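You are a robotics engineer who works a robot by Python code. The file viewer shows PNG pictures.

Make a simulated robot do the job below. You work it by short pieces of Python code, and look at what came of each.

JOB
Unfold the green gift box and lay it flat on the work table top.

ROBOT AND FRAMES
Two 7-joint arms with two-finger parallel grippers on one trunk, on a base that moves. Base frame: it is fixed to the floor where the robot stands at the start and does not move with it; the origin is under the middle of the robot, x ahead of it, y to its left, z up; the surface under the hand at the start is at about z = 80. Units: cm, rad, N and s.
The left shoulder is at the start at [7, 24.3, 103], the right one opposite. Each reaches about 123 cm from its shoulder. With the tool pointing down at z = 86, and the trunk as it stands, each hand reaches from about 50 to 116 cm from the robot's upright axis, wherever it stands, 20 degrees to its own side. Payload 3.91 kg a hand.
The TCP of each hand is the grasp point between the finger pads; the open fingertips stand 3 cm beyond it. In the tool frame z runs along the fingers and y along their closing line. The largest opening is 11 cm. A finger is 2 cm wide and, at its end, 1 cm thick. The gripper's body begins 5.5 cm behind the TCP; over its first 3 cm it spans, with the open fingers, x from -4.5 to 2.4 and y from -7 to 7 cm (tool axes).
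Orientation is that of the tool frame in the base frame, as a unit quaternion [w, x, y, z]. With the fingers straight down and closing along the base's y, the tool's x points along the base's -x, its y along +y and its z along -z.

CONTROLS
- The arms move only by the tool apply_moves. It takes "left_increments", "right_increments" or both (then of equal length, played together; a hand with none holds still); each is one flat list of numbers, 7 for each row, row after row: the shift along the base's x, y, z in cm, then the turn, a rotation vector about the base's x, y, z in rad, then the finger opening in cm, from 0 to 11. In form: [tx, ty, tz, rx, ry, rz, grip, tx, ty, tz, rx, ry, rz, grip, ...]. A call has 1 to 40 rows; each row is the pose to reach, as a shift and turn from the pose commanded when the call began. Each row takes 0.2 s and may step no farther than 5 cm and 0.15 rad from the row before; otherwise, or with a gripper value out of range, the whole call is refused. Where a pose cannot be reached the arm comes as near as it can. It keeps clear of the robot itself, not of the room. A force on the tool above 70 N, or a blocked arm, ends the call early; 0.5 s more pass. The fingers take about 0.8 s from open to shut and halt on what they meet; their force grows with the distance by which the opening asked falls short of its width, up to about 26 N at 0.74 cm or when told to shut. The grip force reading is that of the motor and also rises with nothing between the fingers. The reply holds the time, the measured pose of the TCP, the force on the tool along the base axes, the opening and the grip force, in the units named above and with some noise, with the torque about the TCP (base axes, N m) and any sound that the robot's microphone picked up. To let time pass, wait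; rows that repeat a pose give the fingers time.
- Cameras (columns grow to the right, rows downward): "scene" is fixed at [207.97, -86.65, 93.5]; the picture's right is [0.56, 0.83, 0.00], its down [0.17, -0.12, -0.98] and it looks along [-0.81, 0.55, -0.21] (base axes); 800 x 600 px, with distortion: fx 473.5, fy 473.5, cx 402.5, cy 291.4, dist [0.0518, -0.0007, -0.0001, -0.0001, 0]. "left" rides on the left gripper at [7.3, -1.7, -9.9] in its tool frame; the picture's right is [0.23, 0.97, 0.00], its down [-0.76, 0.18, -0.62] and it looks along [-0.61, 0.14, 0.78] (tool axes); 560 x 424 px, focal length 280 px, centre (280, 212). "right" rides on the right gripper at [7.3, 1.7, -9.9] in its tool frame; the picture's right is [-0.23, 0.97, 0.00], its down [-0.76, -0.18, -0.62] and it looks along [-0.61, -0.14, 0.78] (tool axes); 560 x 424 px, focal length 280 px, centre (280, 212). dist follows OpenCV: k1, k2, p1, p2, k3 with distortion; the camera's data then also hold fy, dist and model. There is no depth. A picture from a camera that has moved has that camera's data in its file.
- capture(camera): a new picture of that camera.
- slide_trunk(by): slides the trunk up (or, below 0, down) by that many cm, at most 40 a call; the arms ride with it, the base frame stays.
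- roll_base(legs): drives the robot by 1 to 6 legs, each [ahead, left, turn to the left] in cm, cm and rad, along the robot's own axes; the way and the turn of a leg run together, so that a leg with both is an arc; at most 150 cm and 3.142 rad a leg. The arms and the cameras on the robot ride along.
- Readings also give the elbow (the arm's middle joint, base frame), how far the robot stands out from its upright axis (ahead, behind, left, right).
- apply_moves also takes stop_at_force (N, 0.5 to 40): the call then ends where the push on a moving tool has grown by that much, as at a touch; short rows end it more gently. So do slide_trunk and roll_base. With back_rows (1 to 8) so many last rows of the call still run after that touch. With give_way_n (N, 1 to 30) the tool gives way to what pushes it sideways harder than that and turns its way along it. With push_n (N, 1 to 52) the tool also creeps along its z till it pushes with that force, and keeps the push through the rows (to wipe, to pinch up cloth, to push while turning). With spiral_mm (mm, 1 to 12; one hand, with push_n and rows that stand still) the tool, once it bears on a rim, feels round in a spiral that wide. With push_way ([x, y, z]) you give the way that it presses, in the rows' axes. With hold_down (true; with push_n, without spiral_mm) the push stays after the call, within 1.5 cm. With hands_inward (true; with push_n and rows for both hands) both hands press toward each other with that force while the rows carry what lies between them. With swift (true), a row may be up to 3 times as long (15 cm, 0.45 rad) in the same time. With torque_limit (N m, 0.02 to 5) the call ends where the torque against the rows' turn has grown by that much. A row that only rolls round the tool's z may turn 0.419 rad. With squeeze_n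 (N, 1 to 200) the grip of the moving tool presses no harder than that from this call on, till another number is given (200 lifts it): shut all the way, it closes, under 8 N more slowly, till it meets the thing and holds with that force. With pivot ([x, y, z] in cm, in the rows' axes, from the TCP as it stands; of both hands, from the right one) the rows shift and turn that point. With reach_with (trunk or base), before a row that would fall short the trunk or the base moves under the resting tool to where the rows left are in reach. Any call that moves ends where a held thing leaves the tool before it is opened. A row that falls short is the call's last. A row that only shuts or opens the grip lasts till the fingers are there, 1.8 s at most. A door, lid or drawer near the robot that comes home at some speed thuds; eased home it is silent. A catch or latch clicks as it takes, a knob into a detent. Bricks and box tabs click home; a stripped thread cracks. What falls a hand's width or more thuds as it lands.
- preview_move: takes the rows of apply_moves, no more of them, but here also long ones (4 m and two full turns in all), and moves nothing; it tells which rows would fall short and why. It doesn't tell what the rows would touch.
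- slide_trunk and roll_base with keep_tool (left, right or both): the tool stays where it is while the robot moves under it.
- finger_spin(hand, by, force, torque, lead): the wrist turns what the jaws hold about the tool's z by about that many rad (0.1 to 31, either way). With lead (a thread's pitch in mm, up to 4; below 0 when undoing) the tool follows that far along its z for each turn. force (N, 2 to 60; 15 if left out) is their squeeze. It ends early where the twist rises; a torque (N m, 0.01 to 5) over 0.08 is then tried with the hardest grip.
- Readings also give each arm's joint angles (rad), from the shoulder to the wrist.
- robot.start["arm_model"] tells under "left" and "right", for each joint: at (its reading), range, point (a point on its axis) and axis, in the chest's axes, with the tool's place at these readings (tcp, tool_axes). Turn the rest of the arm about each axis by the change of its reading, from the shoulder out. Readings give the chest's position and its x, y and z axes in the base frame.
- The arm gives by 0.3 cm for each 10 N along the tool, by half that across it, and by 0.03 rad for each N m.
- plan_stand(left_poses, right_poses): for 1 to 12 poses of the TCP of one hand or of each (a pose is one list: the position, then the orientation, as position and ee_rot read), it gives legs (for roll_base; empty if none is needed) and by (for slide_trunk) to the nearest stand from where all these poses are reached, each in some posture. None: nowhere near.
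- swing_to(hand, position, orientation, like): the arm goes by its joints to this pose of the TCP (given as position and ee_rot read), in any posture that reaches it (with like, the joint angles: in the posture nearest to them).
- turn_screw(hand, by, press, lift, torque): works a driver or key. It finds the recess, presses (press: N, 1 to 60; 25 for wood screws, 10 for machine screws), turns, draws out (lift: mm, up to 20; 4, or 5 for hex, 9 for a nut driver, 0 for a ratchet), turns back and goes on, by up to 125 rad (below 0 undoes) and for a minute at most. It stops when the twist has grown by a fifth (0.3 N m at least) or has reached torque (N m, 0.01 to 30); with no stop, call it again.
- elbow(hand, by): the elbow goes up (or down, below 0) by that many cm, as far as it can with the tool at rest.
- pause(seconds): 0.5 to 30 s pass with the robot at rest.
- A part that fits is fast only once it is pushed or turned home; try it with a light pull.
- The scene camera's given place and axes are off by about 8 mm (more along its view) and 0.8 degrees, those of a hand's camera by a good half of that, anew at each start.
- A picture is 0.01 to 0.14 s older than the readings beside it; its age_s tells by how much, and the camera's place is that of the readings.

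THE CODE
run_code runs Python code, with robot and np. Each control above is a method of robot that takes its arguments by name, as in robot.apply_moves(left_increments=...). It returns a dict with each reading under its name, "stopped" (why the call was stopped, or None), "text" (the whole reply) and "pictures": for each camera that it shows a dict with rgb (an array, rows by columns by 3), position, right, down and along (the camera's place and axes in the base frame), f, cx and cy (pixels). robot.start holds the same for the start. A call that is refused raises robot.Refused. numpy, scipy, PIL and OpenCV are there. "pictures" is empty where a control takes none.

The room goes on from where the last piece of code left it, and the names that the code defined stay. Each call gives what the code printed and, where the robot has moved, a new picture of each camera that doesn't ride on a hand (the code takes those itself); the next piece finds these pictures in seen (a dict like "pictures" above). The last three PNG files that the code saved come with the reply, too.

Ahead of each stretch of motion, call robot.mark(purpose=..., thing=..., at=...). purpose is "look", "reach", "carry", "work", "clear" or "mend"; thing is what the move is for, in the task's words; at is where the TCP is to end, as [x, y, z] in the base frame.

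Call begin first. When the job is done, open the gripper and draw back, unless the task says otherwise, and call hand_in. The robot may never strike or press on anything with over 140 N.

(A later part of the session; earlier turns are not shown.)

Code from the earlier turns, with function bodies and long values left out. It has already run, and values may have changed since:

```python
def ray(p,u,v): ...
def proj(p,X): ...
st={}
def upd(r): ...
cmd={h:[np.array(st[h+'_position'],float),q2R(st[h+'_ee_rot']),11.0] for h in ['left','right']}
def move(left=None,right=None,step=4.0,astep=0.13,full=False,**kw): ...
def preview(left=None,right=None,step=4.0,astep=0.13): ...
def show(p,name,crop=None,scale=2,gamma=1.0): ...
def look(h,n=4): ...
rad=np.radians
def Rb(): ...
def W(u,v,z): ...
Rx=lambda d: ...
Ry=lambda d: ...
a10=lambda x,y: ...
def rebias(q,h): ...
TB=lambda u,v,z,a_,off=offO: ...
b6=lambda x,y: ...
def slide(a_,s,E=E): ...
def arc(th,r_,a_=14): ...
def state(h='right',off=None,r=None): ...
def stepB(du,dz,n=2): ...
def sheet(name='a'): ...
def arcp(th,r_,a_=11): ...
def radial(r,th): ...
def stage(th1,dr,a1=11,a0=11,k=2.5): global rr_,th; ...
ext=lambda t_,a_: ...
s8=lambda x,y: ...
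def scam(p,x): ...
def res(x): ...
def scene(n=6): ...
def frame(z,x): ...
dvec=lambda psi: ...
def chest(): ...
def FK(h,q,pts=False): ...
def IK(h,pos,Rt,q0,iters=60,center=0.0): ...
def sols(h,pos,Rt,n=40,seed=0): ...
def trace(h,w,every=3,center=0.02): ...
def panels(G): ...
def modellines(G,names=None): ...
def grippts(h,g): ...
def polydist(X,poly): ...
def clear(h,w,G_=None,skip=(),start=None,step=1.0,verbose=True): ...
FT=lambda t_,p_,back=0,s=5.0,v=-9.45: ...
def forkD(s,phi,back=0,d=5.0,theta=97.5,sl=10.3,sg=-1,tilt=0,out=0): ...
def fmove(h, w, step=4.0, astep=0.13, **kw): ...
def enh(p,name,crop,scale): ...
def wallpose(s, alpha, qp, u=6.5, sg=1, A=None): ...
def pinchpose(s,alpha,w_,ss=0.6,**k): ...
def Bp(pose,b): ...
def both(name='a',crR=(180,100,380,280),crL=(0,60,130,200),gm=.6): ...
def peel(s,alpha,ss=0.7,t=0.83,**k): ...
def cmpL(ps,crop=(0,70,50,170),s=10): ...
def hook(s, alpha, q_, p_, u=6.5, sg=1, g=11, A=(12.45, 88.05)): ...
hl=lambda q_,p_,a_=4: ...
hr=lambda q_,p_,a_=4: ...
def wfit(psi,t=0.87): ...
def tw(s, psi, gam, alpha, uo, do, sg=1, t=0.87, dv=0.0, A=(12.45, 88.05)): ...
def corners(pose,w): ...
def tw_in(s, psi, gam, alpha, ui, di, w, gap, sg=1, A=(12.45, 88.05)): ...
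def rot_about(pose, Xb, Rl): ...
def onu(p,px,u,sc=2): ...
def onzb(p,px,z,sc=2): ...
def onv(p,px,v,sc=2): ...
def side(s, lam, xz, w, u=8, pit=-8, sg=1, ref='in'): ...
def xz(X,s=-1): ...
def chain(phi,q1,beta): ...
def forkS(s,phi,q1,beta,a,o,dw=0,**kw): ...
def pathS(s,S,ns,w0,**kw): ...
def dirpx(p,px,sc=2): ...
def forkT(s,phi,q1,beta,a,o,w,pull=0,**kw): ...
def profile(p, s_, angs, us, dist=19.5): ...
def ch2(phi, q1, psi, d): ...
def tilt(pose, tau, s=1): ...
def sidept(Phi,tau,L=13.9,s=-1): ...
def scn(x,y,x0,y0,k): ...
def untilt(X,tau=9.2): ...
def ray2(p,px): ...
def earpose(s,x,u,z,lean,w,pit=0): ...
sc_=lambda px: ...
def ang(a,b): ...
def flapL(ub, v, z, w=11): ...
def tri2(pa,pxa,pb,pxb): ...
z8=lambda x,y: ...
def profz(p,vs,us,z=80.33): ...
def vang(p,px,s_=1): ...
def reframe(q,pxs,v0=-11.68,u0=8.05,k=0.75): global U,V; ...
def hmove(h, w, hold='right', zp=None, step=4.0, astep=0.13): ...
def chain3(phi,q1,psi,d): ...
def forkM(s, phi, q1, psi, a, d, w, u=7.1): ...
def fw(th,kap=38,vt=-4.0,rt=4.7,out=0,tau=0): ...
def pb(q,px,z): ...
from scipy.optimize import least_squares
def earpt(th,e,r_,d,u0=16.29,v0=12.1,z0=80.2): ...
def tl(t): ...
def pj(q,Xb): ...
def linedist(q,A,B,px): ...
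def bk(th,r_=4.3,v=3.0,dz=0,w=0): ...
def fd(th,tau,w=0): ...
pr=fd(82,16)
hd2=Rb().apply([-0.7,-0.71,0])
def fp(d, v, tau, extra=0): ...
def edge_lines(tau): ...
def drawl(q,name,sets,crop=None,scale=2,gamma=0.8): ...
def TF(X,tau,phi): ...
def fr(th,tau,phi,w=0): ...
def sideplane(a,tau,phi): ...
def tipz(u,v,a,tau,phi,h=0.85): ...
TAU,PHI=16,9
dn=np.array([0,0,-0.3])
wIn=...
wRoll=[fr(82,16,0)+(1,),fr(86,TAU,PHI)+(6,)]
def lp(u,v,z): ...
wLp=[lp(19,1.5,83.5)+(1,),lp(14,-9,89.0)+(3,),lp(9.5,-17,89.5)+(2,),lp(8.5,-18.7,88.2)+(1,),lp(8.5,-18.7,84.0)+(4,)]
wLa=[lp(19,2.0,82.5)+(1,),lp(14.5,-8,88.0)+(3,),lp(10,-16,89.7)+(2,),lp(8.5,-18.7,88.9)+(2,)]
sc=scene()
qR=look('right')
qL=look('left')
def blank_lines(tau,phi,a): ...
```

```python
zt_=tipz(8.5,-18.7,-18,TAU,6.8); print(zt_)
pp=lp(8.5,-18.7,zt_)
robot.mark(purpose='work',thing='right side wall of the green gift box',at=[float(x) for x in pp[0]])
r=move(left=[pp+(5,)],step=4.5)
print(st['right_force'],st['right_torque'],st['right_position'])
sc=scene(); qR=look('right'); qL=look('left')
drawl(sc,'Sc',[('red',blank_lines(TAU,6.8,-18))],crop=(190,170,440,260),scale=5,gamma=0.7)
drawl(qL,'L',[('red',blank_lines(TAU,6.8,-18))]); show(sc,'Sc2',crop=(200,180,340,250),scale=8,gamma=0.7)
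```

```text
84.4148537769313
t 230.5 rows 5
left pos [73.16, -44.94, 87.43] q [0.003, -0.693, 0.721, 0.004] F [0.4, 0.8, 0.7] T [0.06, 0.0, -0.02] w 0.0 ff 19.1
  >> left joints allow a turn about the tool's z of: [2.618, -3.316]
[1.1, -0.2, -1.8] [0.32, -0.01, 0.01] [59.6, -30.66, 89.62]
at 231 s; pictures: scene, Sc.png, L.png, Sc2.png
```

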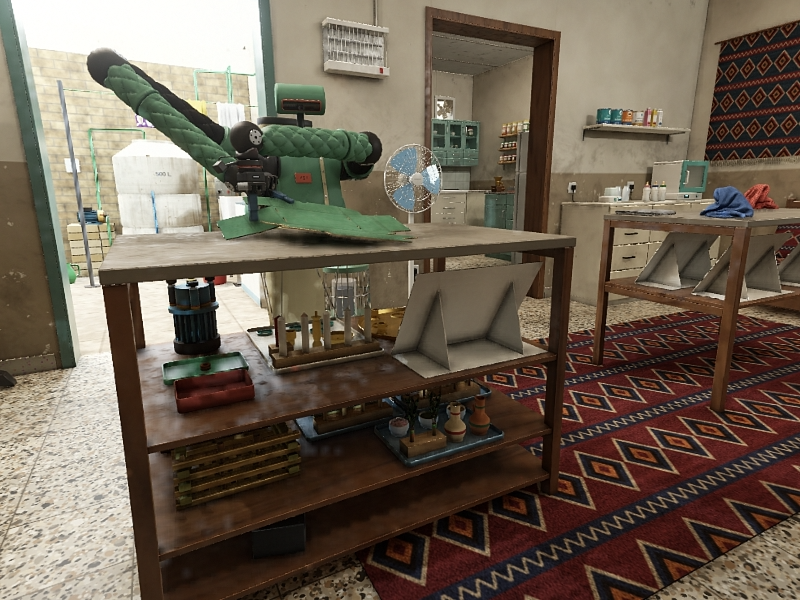

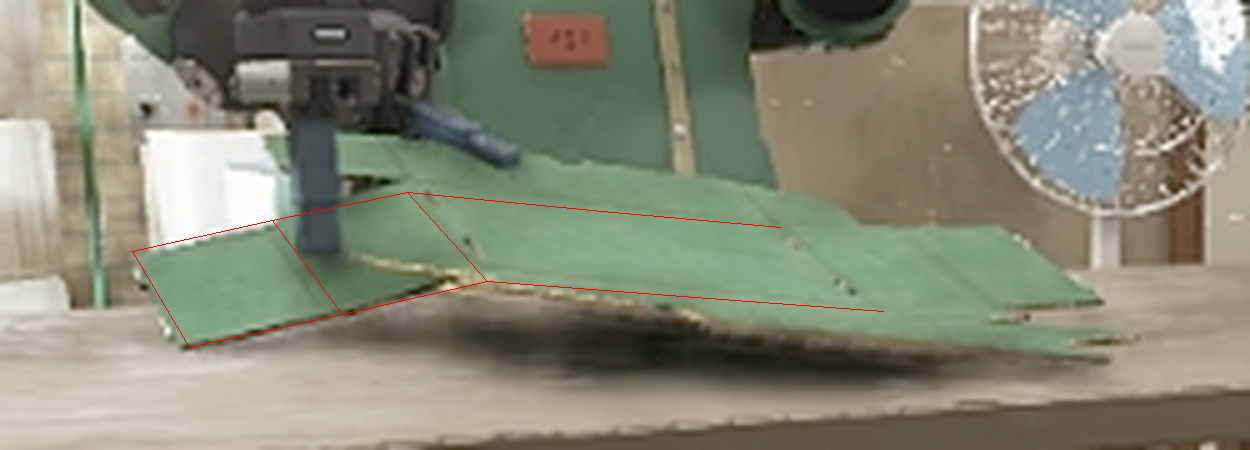

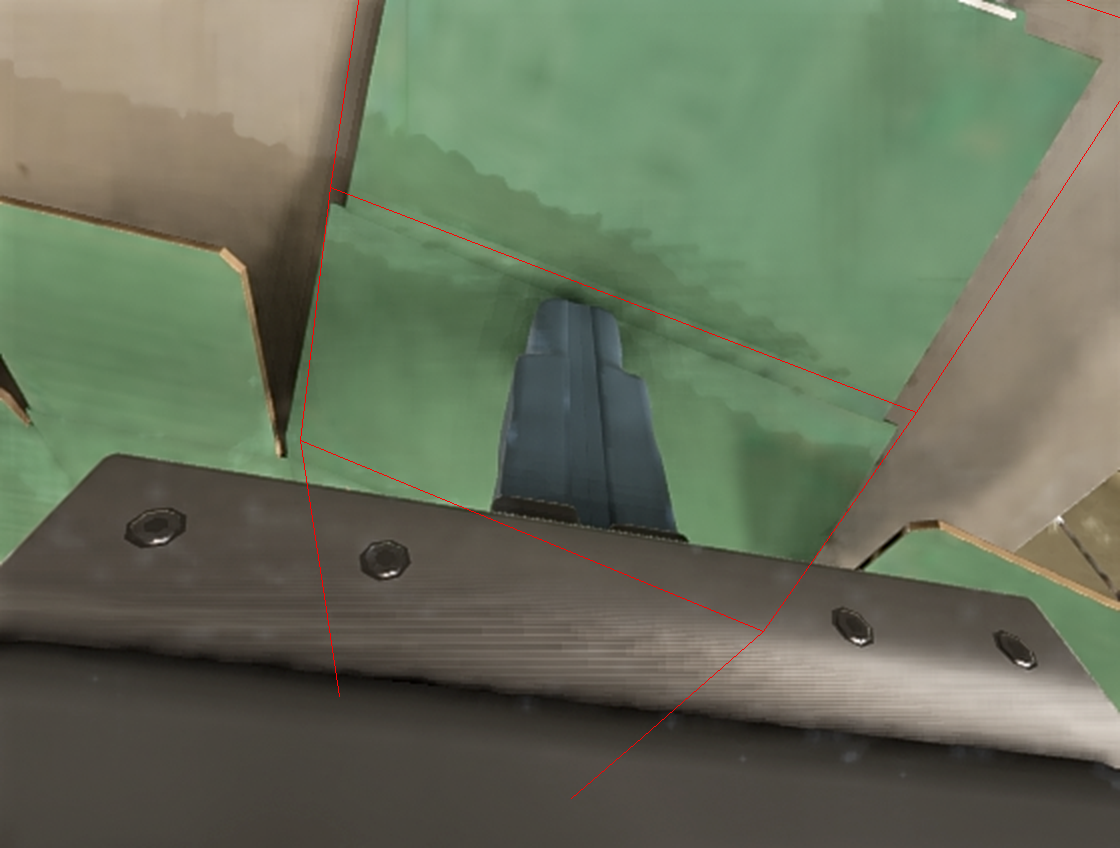

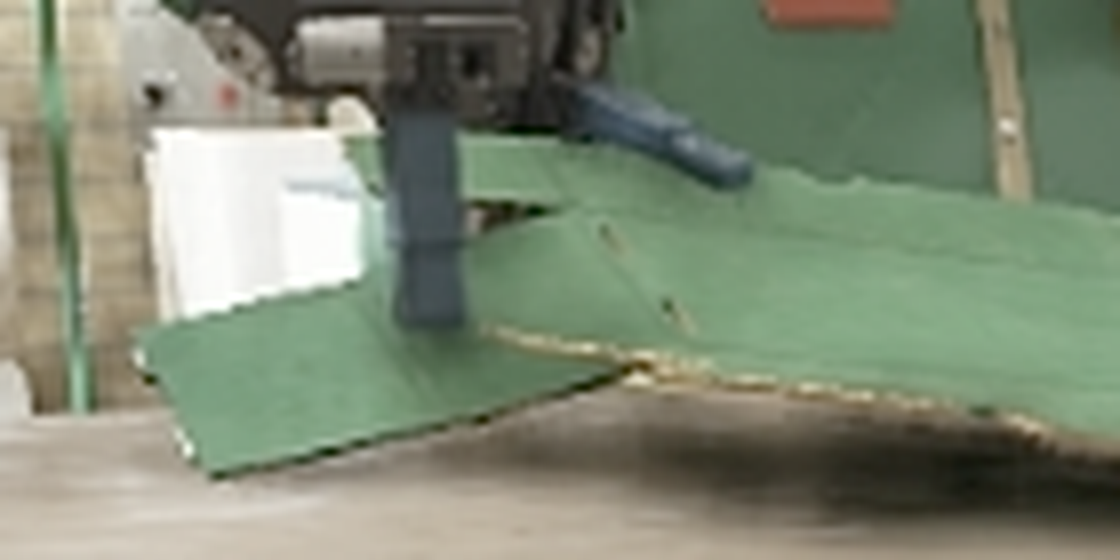

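```python
def back_lines(phi,ae=0,ad=0):
    f=lambda u,v,z=80.32: W(*TF([u,v,z],0,phi))
    e=lambda u,d,a,v0: f(u,-v0-d*np.cos(rad(a)),80.32+d*np.sin(rad(a)))
    return [[e(16.45,0,ae,12),e(16.45,7,ae,12),e(23.5,7,ae,12),e(23.5,0,ae,12)],
            [e(24,0,ad,11.1),e(29.5,7.2,ad,11.1),e(35.5,7.2,ad,11.1),e(38.5,0,ad,11.1)],
            [f(39.4,-10.4),f(46.4,-10.4),f(46.4,10.4),f(39.4,10.4)]]
drawl(sc,'Sc',[('red',back_lines(7.5))],crop=(235,200,345,250),scale=11,gamma=0.7)
show(sc,'Sc2',crop=(235,200,345,250),scale=11,gamma=0.7)
drawl(qL,'L',[('red',back_lines(7.5)),('yellow',blank_lines(TAU,7.5,-20))])
```

```text
at 231 s; pictures: Sc.png, Sc2.png, L.png
```

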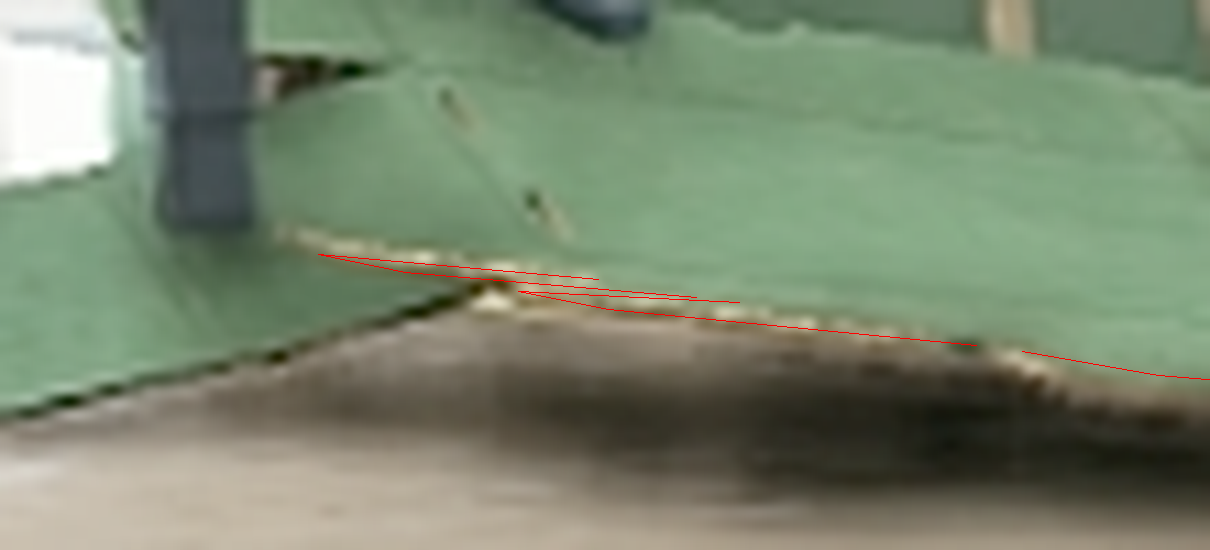

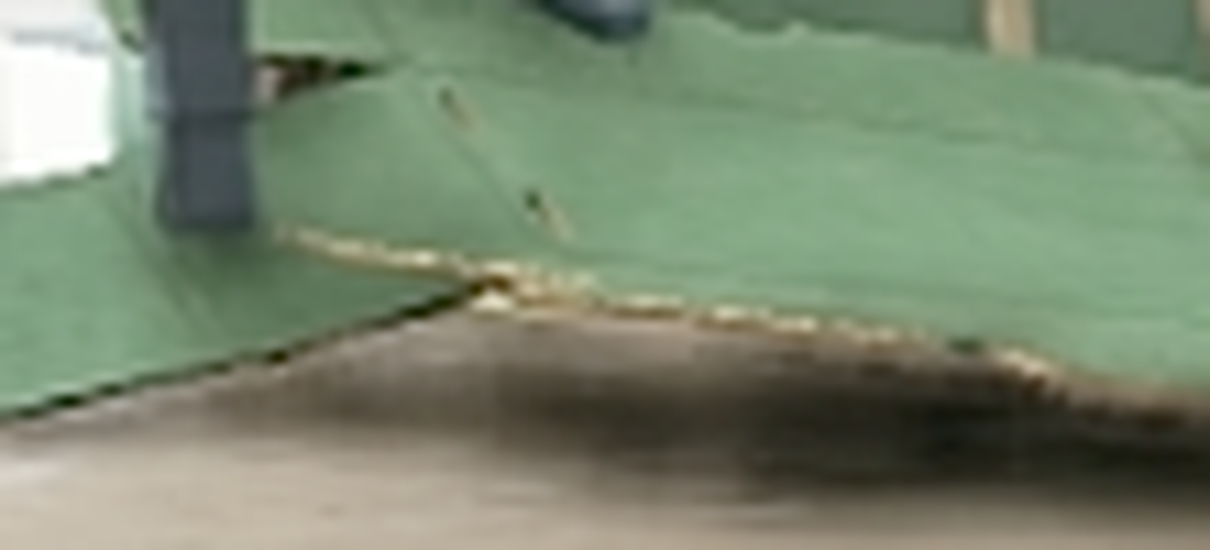

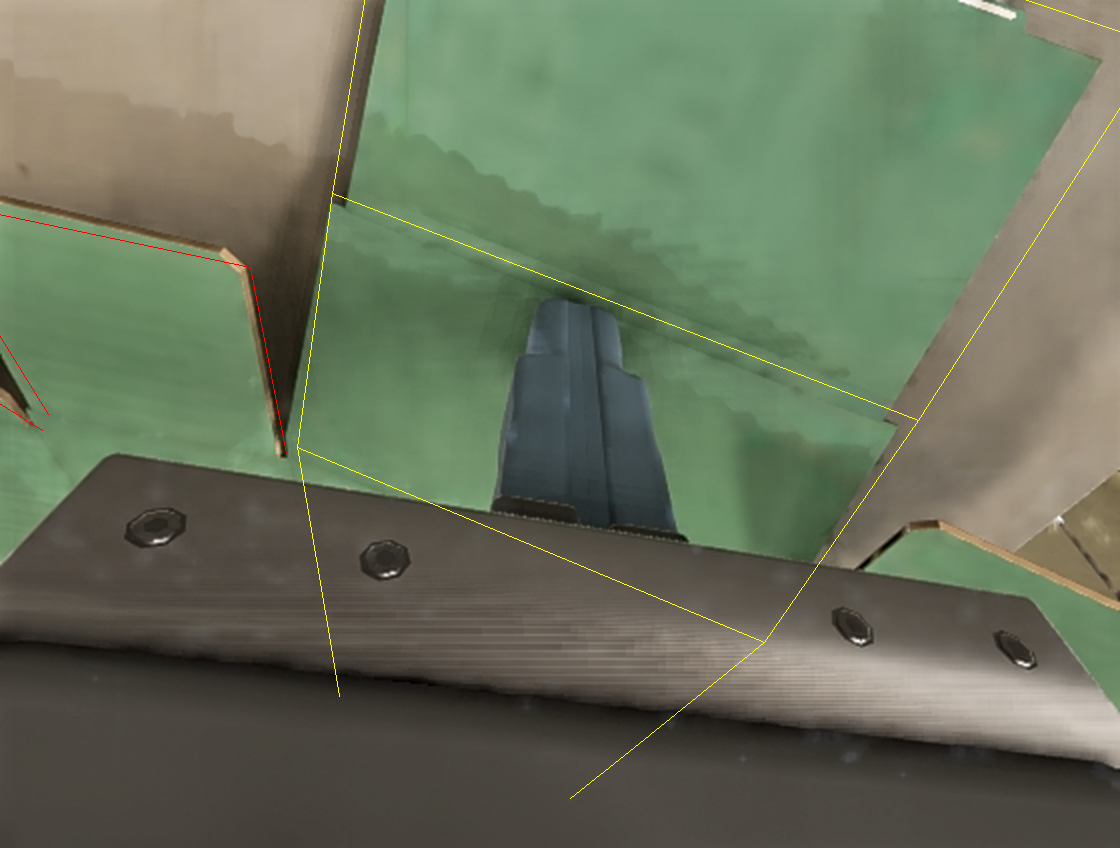

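```python
pL1=earpose(1,-4-12.3,7,98-80.2,0,7)
wLo=[lp(8.5,-18.7,87.0)+(1,),earpose(1,-17-12.3,8.3,91.5-80.2,0,1.5)+(2,),pL1+(5,)]
robot.mark(purpose='carry',thing='green gift box',at=[float(x) for x in pr[0]])
r=move(left=wLo,right=[fr(86,TAU,PHI)+(1,),fr(82,16,0)+(7,)],step=4.5)
qL=look('left')
if not r['stopped']:
    wR2=[(pr[0],pr[1],2.0,2),(pr[0]+1.0*hd2,pr[1],6.0,1),(pr[0]+2.6*hd2,pr[1],9.0,1),(pr[0]+5.2*hd2,pr[1],9.0,1),(pr[0]+7.5*hd2+[0,0,0.8],pr[1],9.0,1)]
    robot.mark(purpose='clear',thing='green gift box',at=[float(x) for x in wR2[-1][0]])
    r=move(right=wR2,step=4.0)
sc=scene(); qR=look('right'); qL=look('left')
show(sc,'Sc',crop=(200,200,430,260),scale=6,gamma=0.7); show(qR,'R',scale=2,gamma=0.8); show(qL,'L',scale=2,gamma=0.8)
```

```text
t 233.0 rows 8
left pos [72.31, -30.06, 100.97] q [0.002, -0.693, 0.721, 0.0] F [-0.5, 0.1, 1.0] T [0.02, -0.01, -0.02] w 6.96 ff 0.1
right pos [59.84, -32.01, 87.22] q [0.193, 0.459, 0.672, 0.548] F [-0.8, 0.7, -0.5] T [-0.11, 0.0, -0.07] w 0.27 ff 25.8
  >> left joints allow a turn about the tool's z of: [2.793, -3.316]
  >> right joints allow a turn about the tool's z of: [6.283, -1.571]
t 236.1 rows 6
right pos [54.28, -37.24, 87.93] q [0.192, 0.458, 0.671, 0.551] F [0.4, 0.9, -0.5] T [0.02, -0.02, -0.04] w 8.98 ff 0.1
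  >> right joints allow a turn about the tool's z of: [6.283, -1.571]
at 236 s; pictures: scene, Sc.png, R.png, L.png
```

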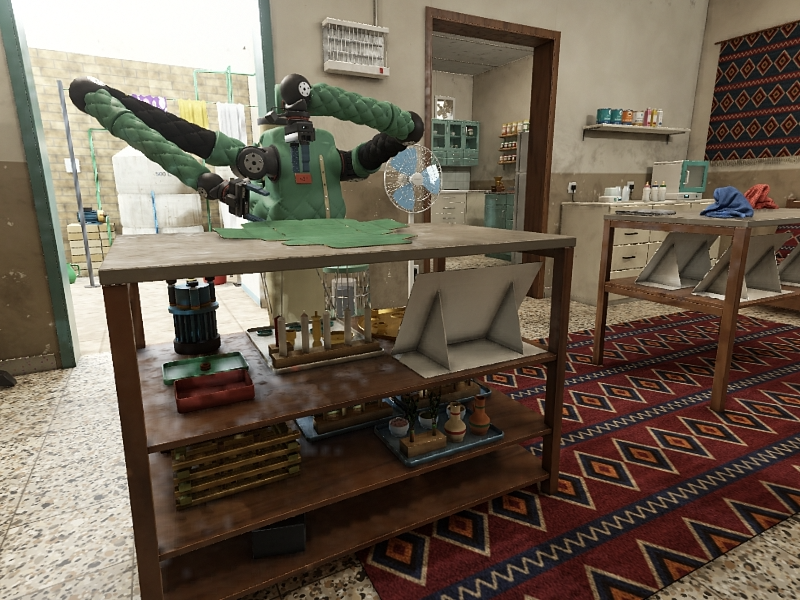

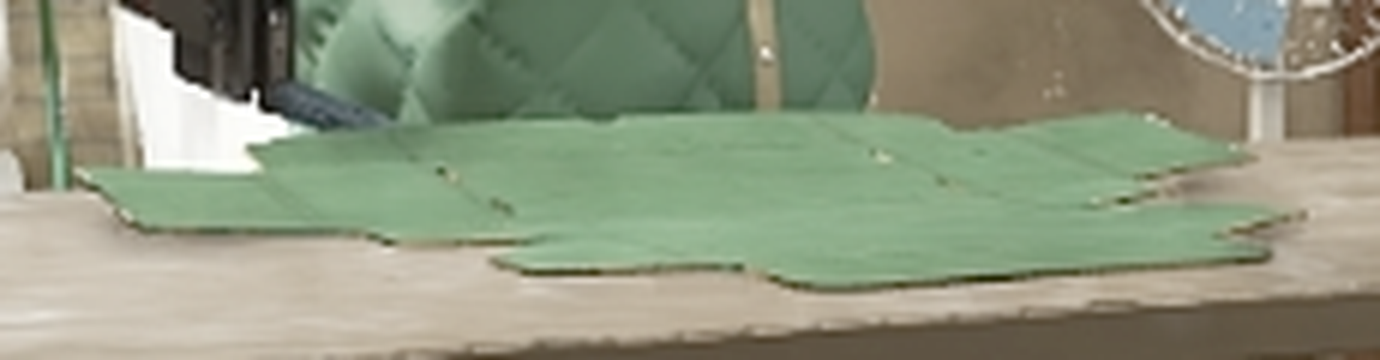

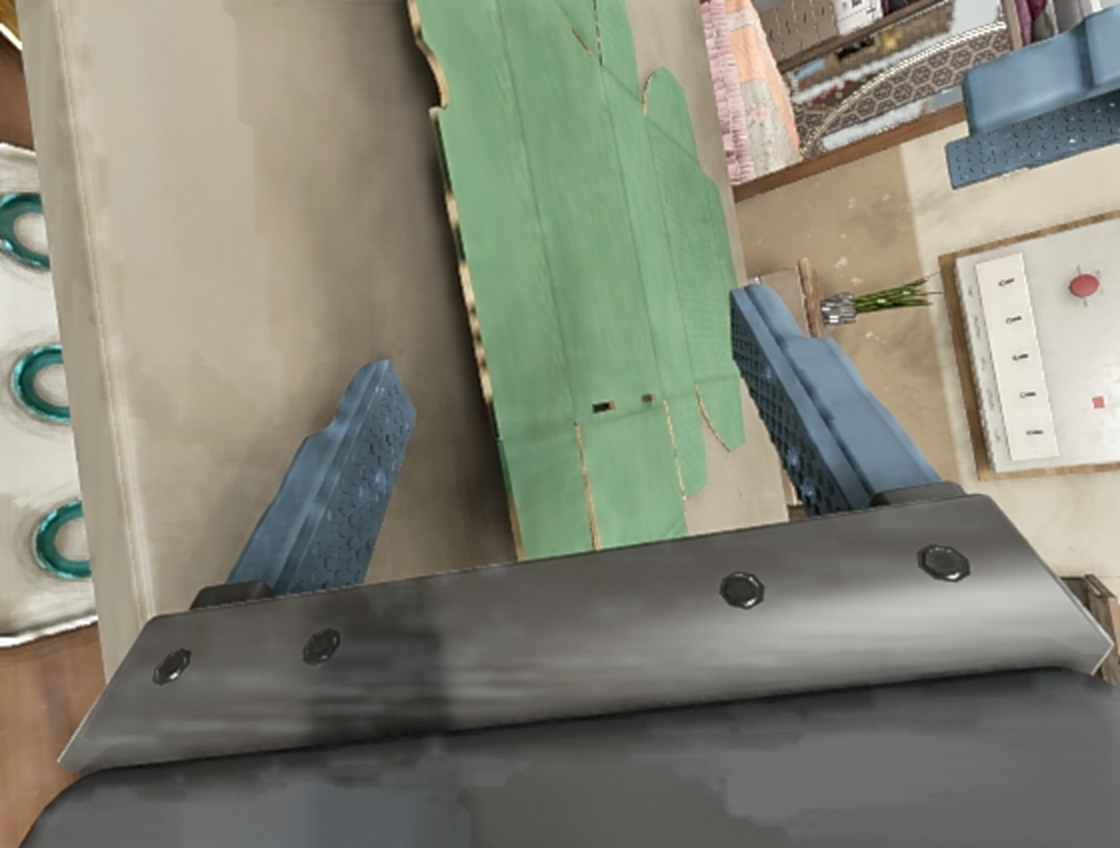

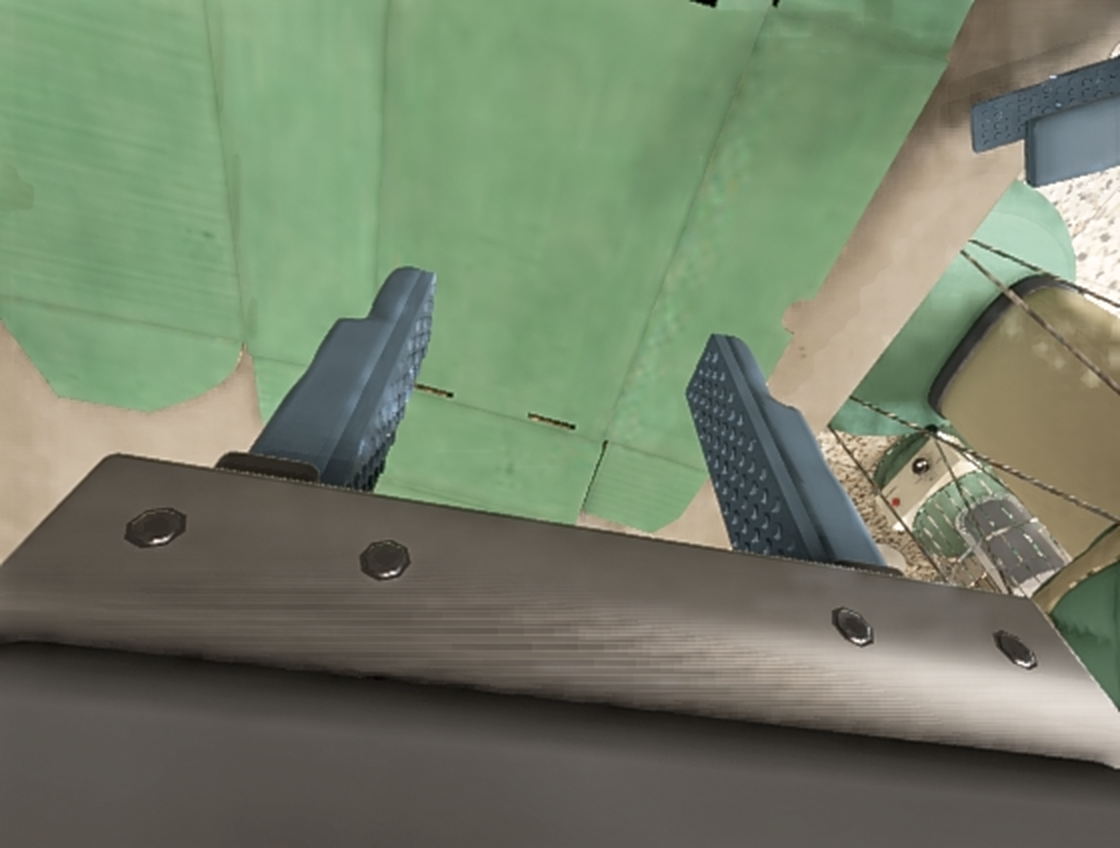

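```python
def tb(pairs):
    A=np.zeros((3,3)); b=np.zeros(3); rs=[]
    for q,px in pairs:
        d=np.array(ray(q,(px[0],px[1]))) if False else None
    return None
def rayb(q,px):  # px in native pixels
    return np.array(q['position']), None
import numpy.linalg as la
def triN(obs,x0=(5,0,81)):
    f=lambda X: np.concatenate([np.array(proj(q,W(*X))).ravel()-np.array(px) for q,px in obs])
    s=least_squares(f,x0); return s.x.round(2), np.abs(s.fun).max().round(1)
h=lambda x,y:((x+0.5)/2-0.5,(y+0.5)/2-0.5)
s6=lambda x,y:(200+(x+0.5)/6-0.5,200+(y+0.5)/6-0.5)
print('notch R corner',triN([(qR,h(439,110)),(qL,h(815,299))]))
print('front-right ear crease top',triN([(qR,h(498,440)),(qL,h(947,62))]))
print('front crease right end',triN([(qR,h(577,424)),(qL,h(776,6))]))
print('front crease left end',triN([(sc,s6(830,140)),(qL,h(606,441))]))
print('lid crease left',triN([(qR,h(647,118)),(qL,h(244,343))]))
print('slot FL',triN([(qR,h(580,41)),(qL,h(551,421))]), triN([(sc,s6(880,157)),(qL,h(551,421))]))
print('slot BL',triN([(sc,s6(948,183)),(qL,h(432,391))]))
drawl(sc,'Sc',[('red',edge_lines(6)),('yellow',edge_lines(9))],crop=(200,200,430,260),scale=6,gamma=0.7)
drawl(qR,'R',[('red',edge_lines(6)),('yellow',edge_lines(9))])
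```

```text
notch R corner (array([-6.97, -1.01, 83.52]), np.float64(0.1))
front-right ear crease top (array([ -6.98, -11.87,  83.29]), np.float64(1.0))
front crease right end (array([  0.35, -11.98,  82.1 ]), np.float64(1.3))
front crease left end (array([ 0.74, 11.29, 82.89]), np.float64(3.3))
lid crease left (array([24.28, 11.15, 80.29]), np.float64(0.5))
slot FL (array([ 5.49,  7.8 , 84.02]), np.float64(14.5)) (array([ 4.42, 11.64, 81.65]), np.float64(0.9))
slot BL (array([12.41, 11.68, 80.82]), np.float64(0.9))
at 236 s; pictures: Sc.png, R.png
```

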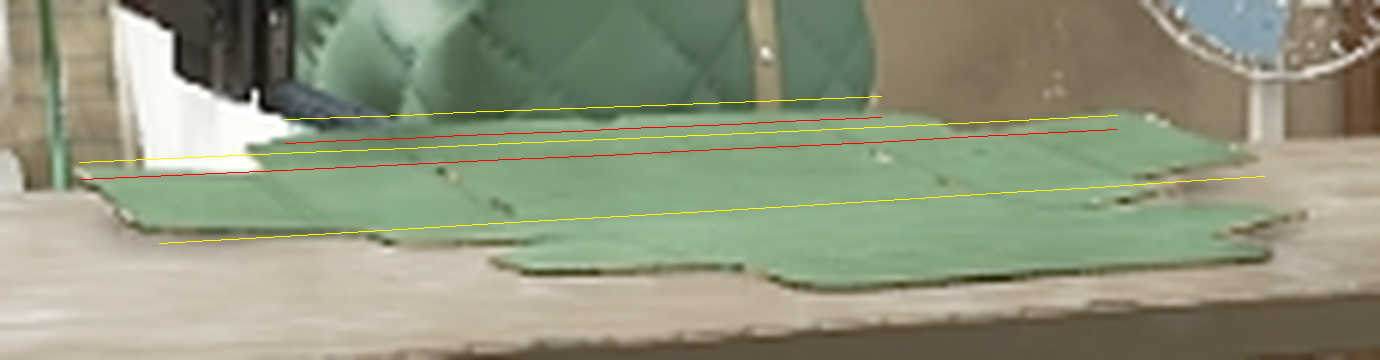

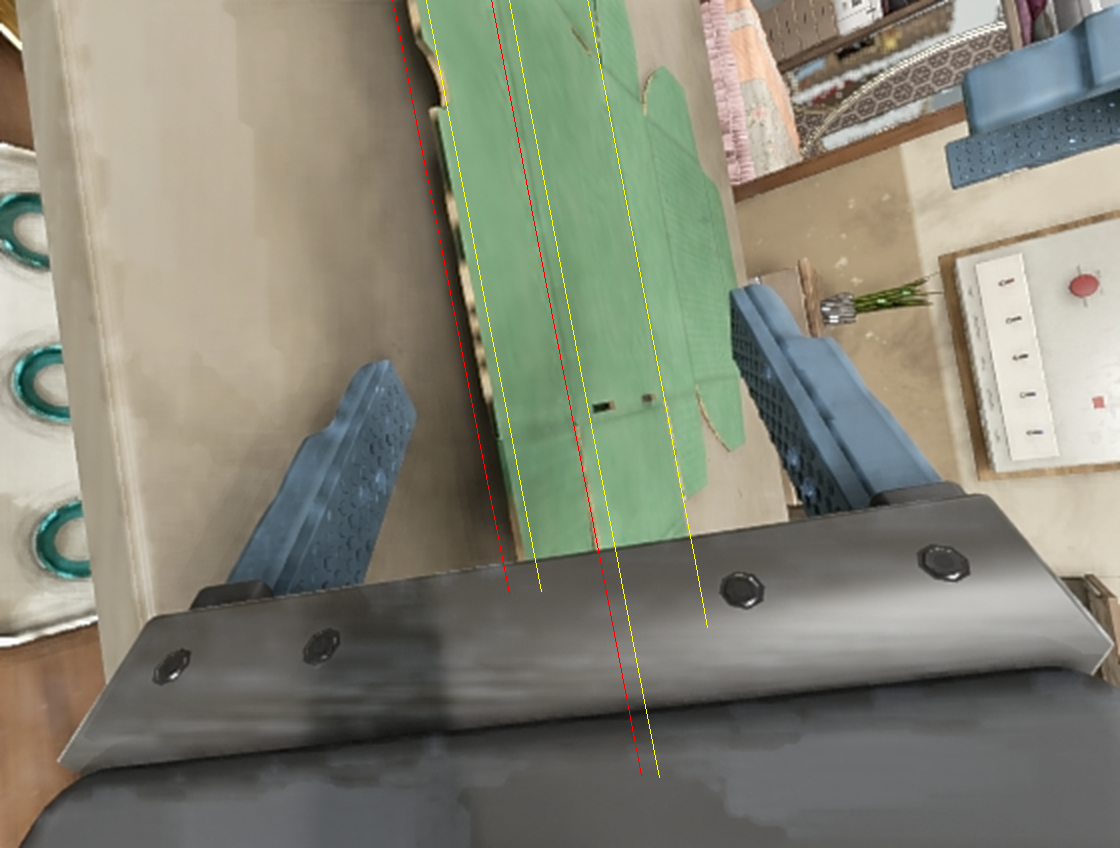

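```python
def sp(z,u=15.7,v=0,w=11): return earpose(1,v-12.3,u,z-80.2,0,w)
pS=sp(79.8)
robot.mark(purpose='reach',thing='back crease of the green gift box',at=[float(x) for x in sp(82)[0]])
r=move(left=[sp(88,14,-1)+(3,),sp(83.5)+(2,),sp(81.8)+(1,)],step=4.5)
robot.mark(purpose='work',thing='back crease of the green gift box',at=[float(x) for x in pS[0]])
r=move(left=[sp(80.8)+(1,),sp(80.2)+(1,),pS+(1,),pS+(5,)],step=4.5)
sc=scene(); qR=look('right')
drawl(sc,'Sc',[('red',edge_lines(0))],crop=(200,200,430,260),scale=6,gamma=0.7); drawl(qR,'R',[('red',edge_lines(0))])
```

```text
t 237.8 rows 6
left pos [81.09, -26.58, 85.02] q [0.001, -0.694, 0.72, 0.001] F [0.9, 0.6, 0.0] T [0.01, -0.01, 0.01] w 11.01 ff 0.0
  >> left joints allow a turn about the tool's z of: [2.618, -3.316]
t 239.5 rows 8
left pos [81.02, -26.35, 83.27] q [0.001, -0.694, 0.72, 0.001] F [-2.5, 0.9, 7.8] T [0.04, 0.02, 0.01] w 11.01 ff 0.3
  >> left_mean force: [-1.71, 0.85, 8.27]
  >> right_mean force: [-0.14, -0.39, 0.01]
  >> left joints allow a turn about the tool's z of: [2.618, -3.316]
at 240 s; pictures: scene, Sc.png, R.png
```

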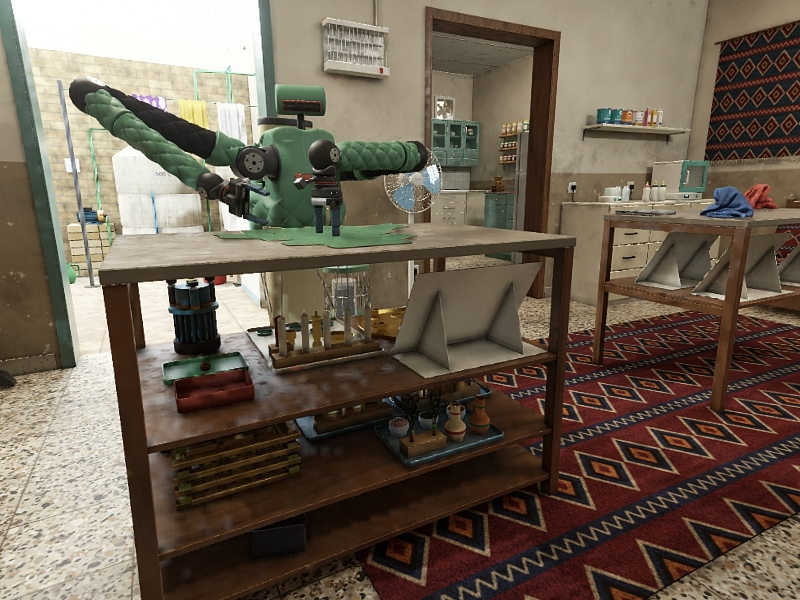

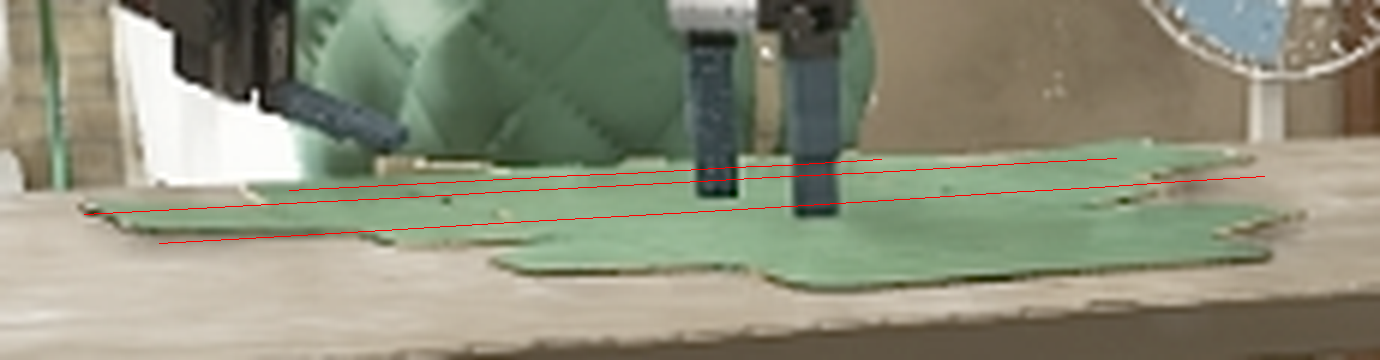

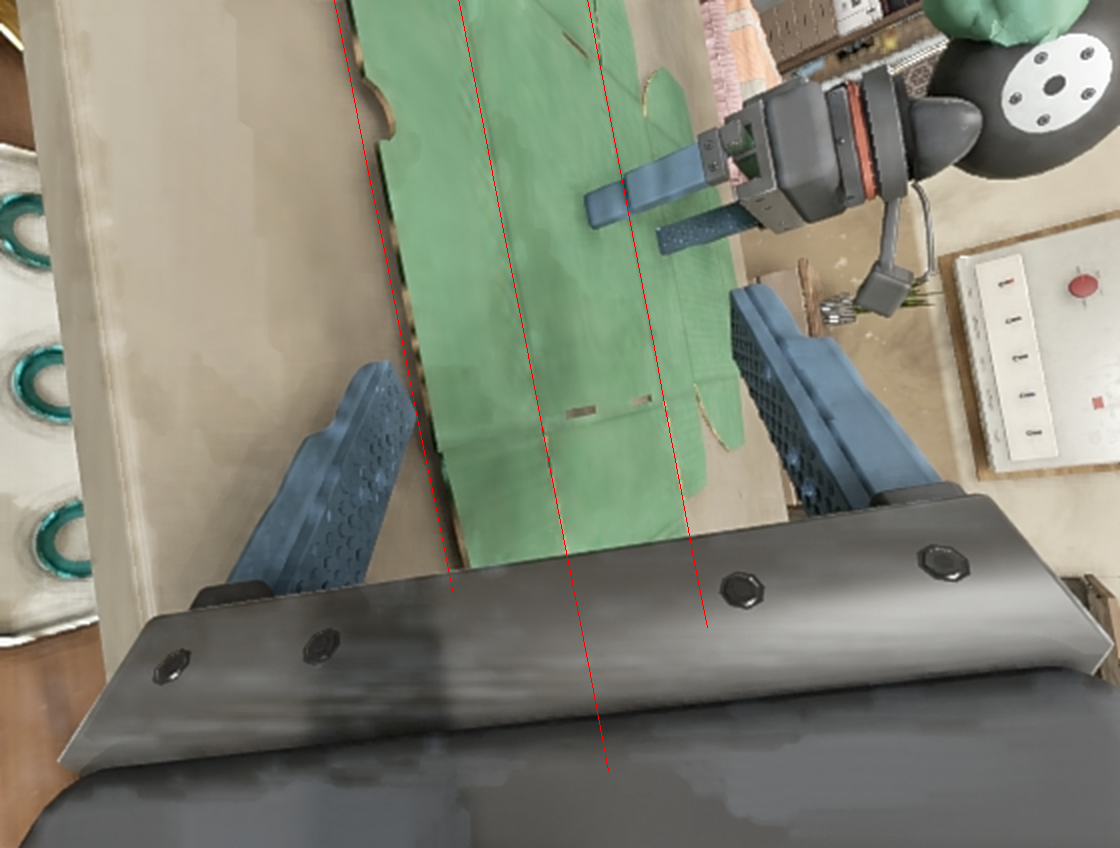

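```python
r=robot.pause(seconds=2.0); upd(r)
pU=sp(94,12,3)
robot.mark(purpose='clear',thing='green gift box',at=[float(x) for x in pU[0]])
r=move(left=[sp(81.5)+(2,),sp(84)+(1,),pU+(3,)],step=4.5)
sc=scene(); qR=look('right'); qL=look('left')
drawl(sc,'Sc',[('red',edge_lines(0)),('yellow',edge_lines(6))],crop=(200,200,430,260),scale=6,gamma=0.7); drawl(qR,'R',[('red',edge_lines(0)),('yellow',edge_lines(6))]); show(qL,'L',gamma=0.8)
```

```text
t 243.3 rows 6
left pos [77.57, -23.31, 96.79] q [0.001, -0.694, 0.72, 0.001] F [0.5, -0.7, 0.2] T [0.02, -0.02, 0.01] w 11.01 ff 0.0
  >> left joints allow a turn about the tool's z of: [2.618, -3.316]
at 243 s; pictures: scene, Sc.png, R.png, L.png
```

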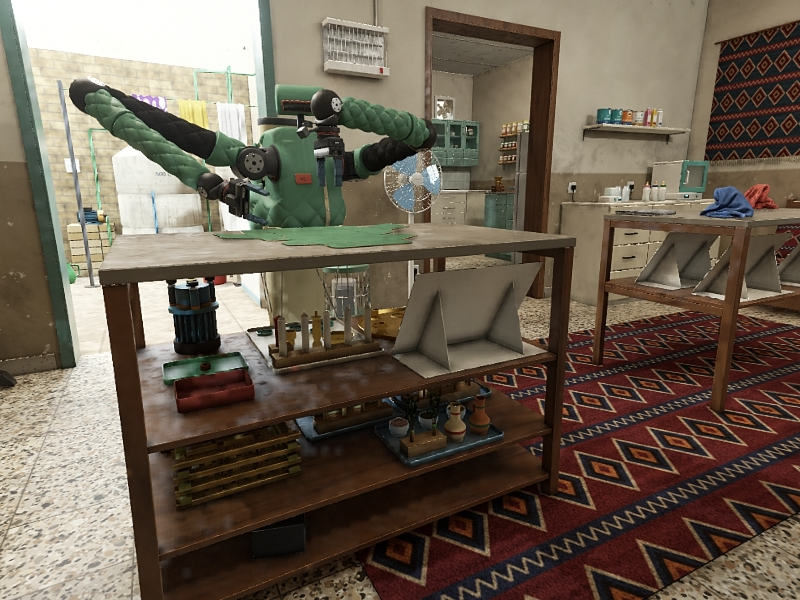

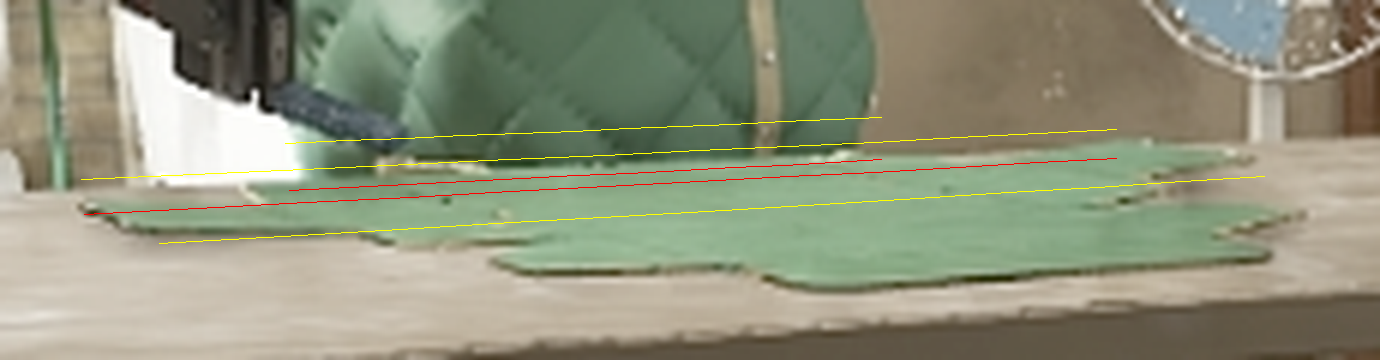

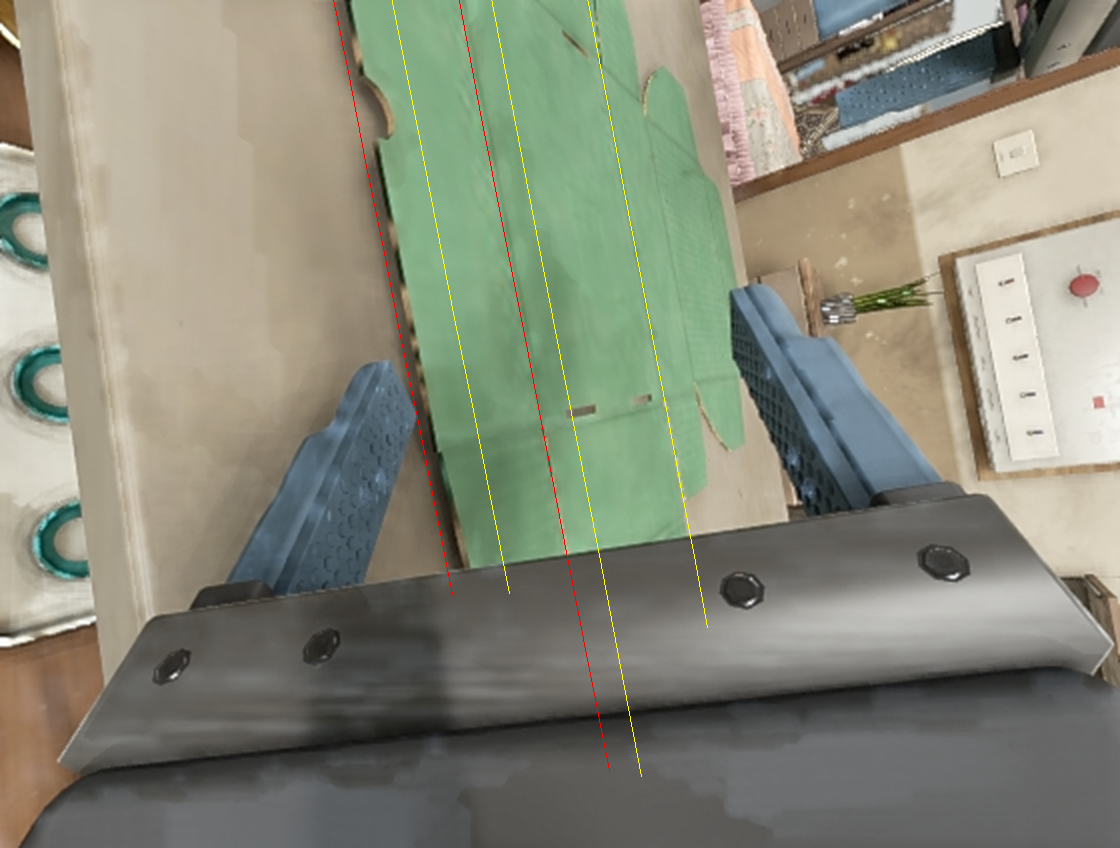

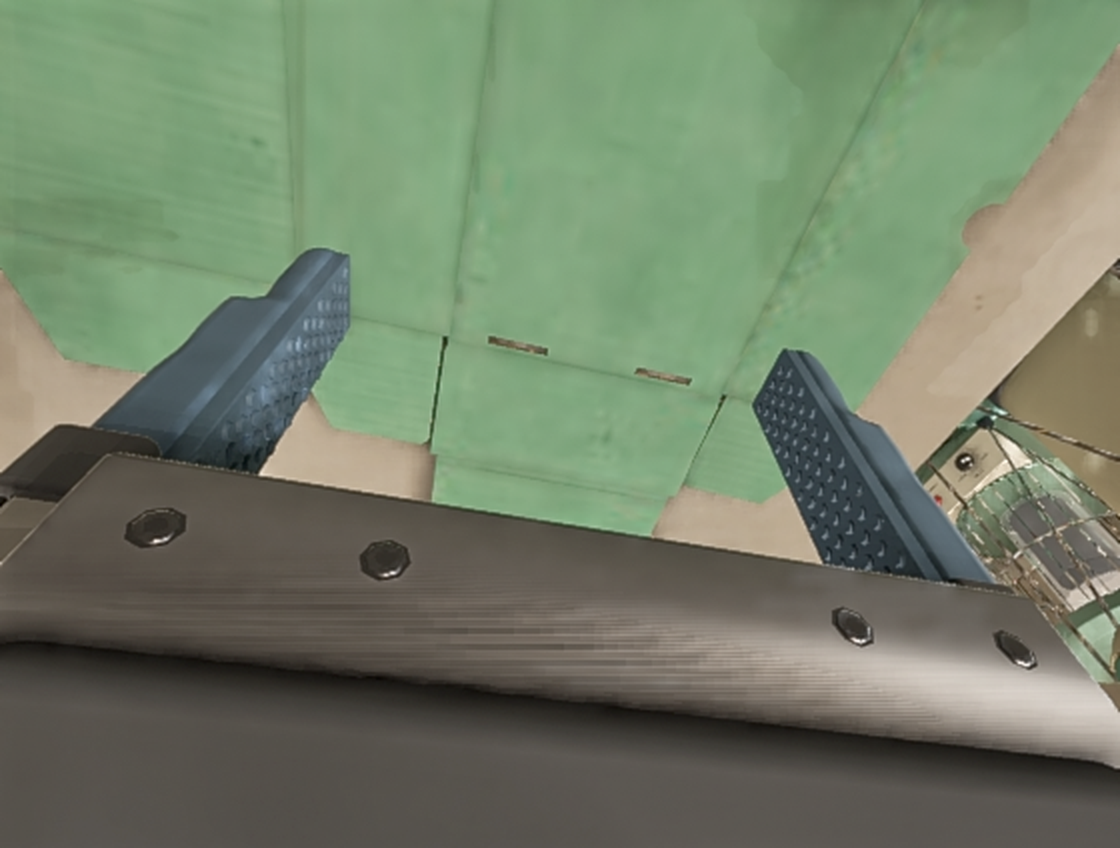

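```python
pend=np.array([57.0,-48.0,101.0]); Rend=Rb()*Ry(35)*Rb().inv()*pr[1]
wUp=[(cmd['right'][0]+0.7*hd2+[0,0,3.5],Rb()*Ry(8)*Rb().inv()*pr[1],9.0,2),(pend,Rend,9.0,5)]
pl=np.array([68.0,2.0,103.0])
preview(right=wUp); preview(left=[(pl,cmd['left'][1],11,7)])
robot.mark(purpose='clear',thing='green gift box',at=[float(x) for x in pend])
r=move(left=[(pl,cmd['left'][1],11,7)],right=wUp,step=4.5)
sc=scene(); qR=look('right'); qL=look('left')
drawl(sc,'Sc',[('red',edge_lines(0))],crop=(200,200,430,260),scale=6,gamma=0.7); show(qR,'R',gamma=0.8); show(qL,'L',gamma=0.8)
```

```text
every row is in reach
every row is in reach
t 246.1 rows 7
left pos [67.94, 2.31, 103.13] q [0.002, -0.694, 0.72, 0.001] F [0.6, 0.1, 0.1] T [0.02, -0.01, 0.0] w 11.01 ff 0.1
right pos [56.9, -47.95, 101.07] q [-0.025, 0.605, 0.689, 0.397] F [0.3, 0.1, 0.4] T [0.01, -0.02, 0.04] w 8.98 ff 0.1
  >> left joints allow a turn about the tool's z of: [2.793, -3.316]
  >> right joints allow a turn about the tool's z of: [5.76, -1.571]
at 246 s; pictures: scene, Sc.png, R.png, L.png
```

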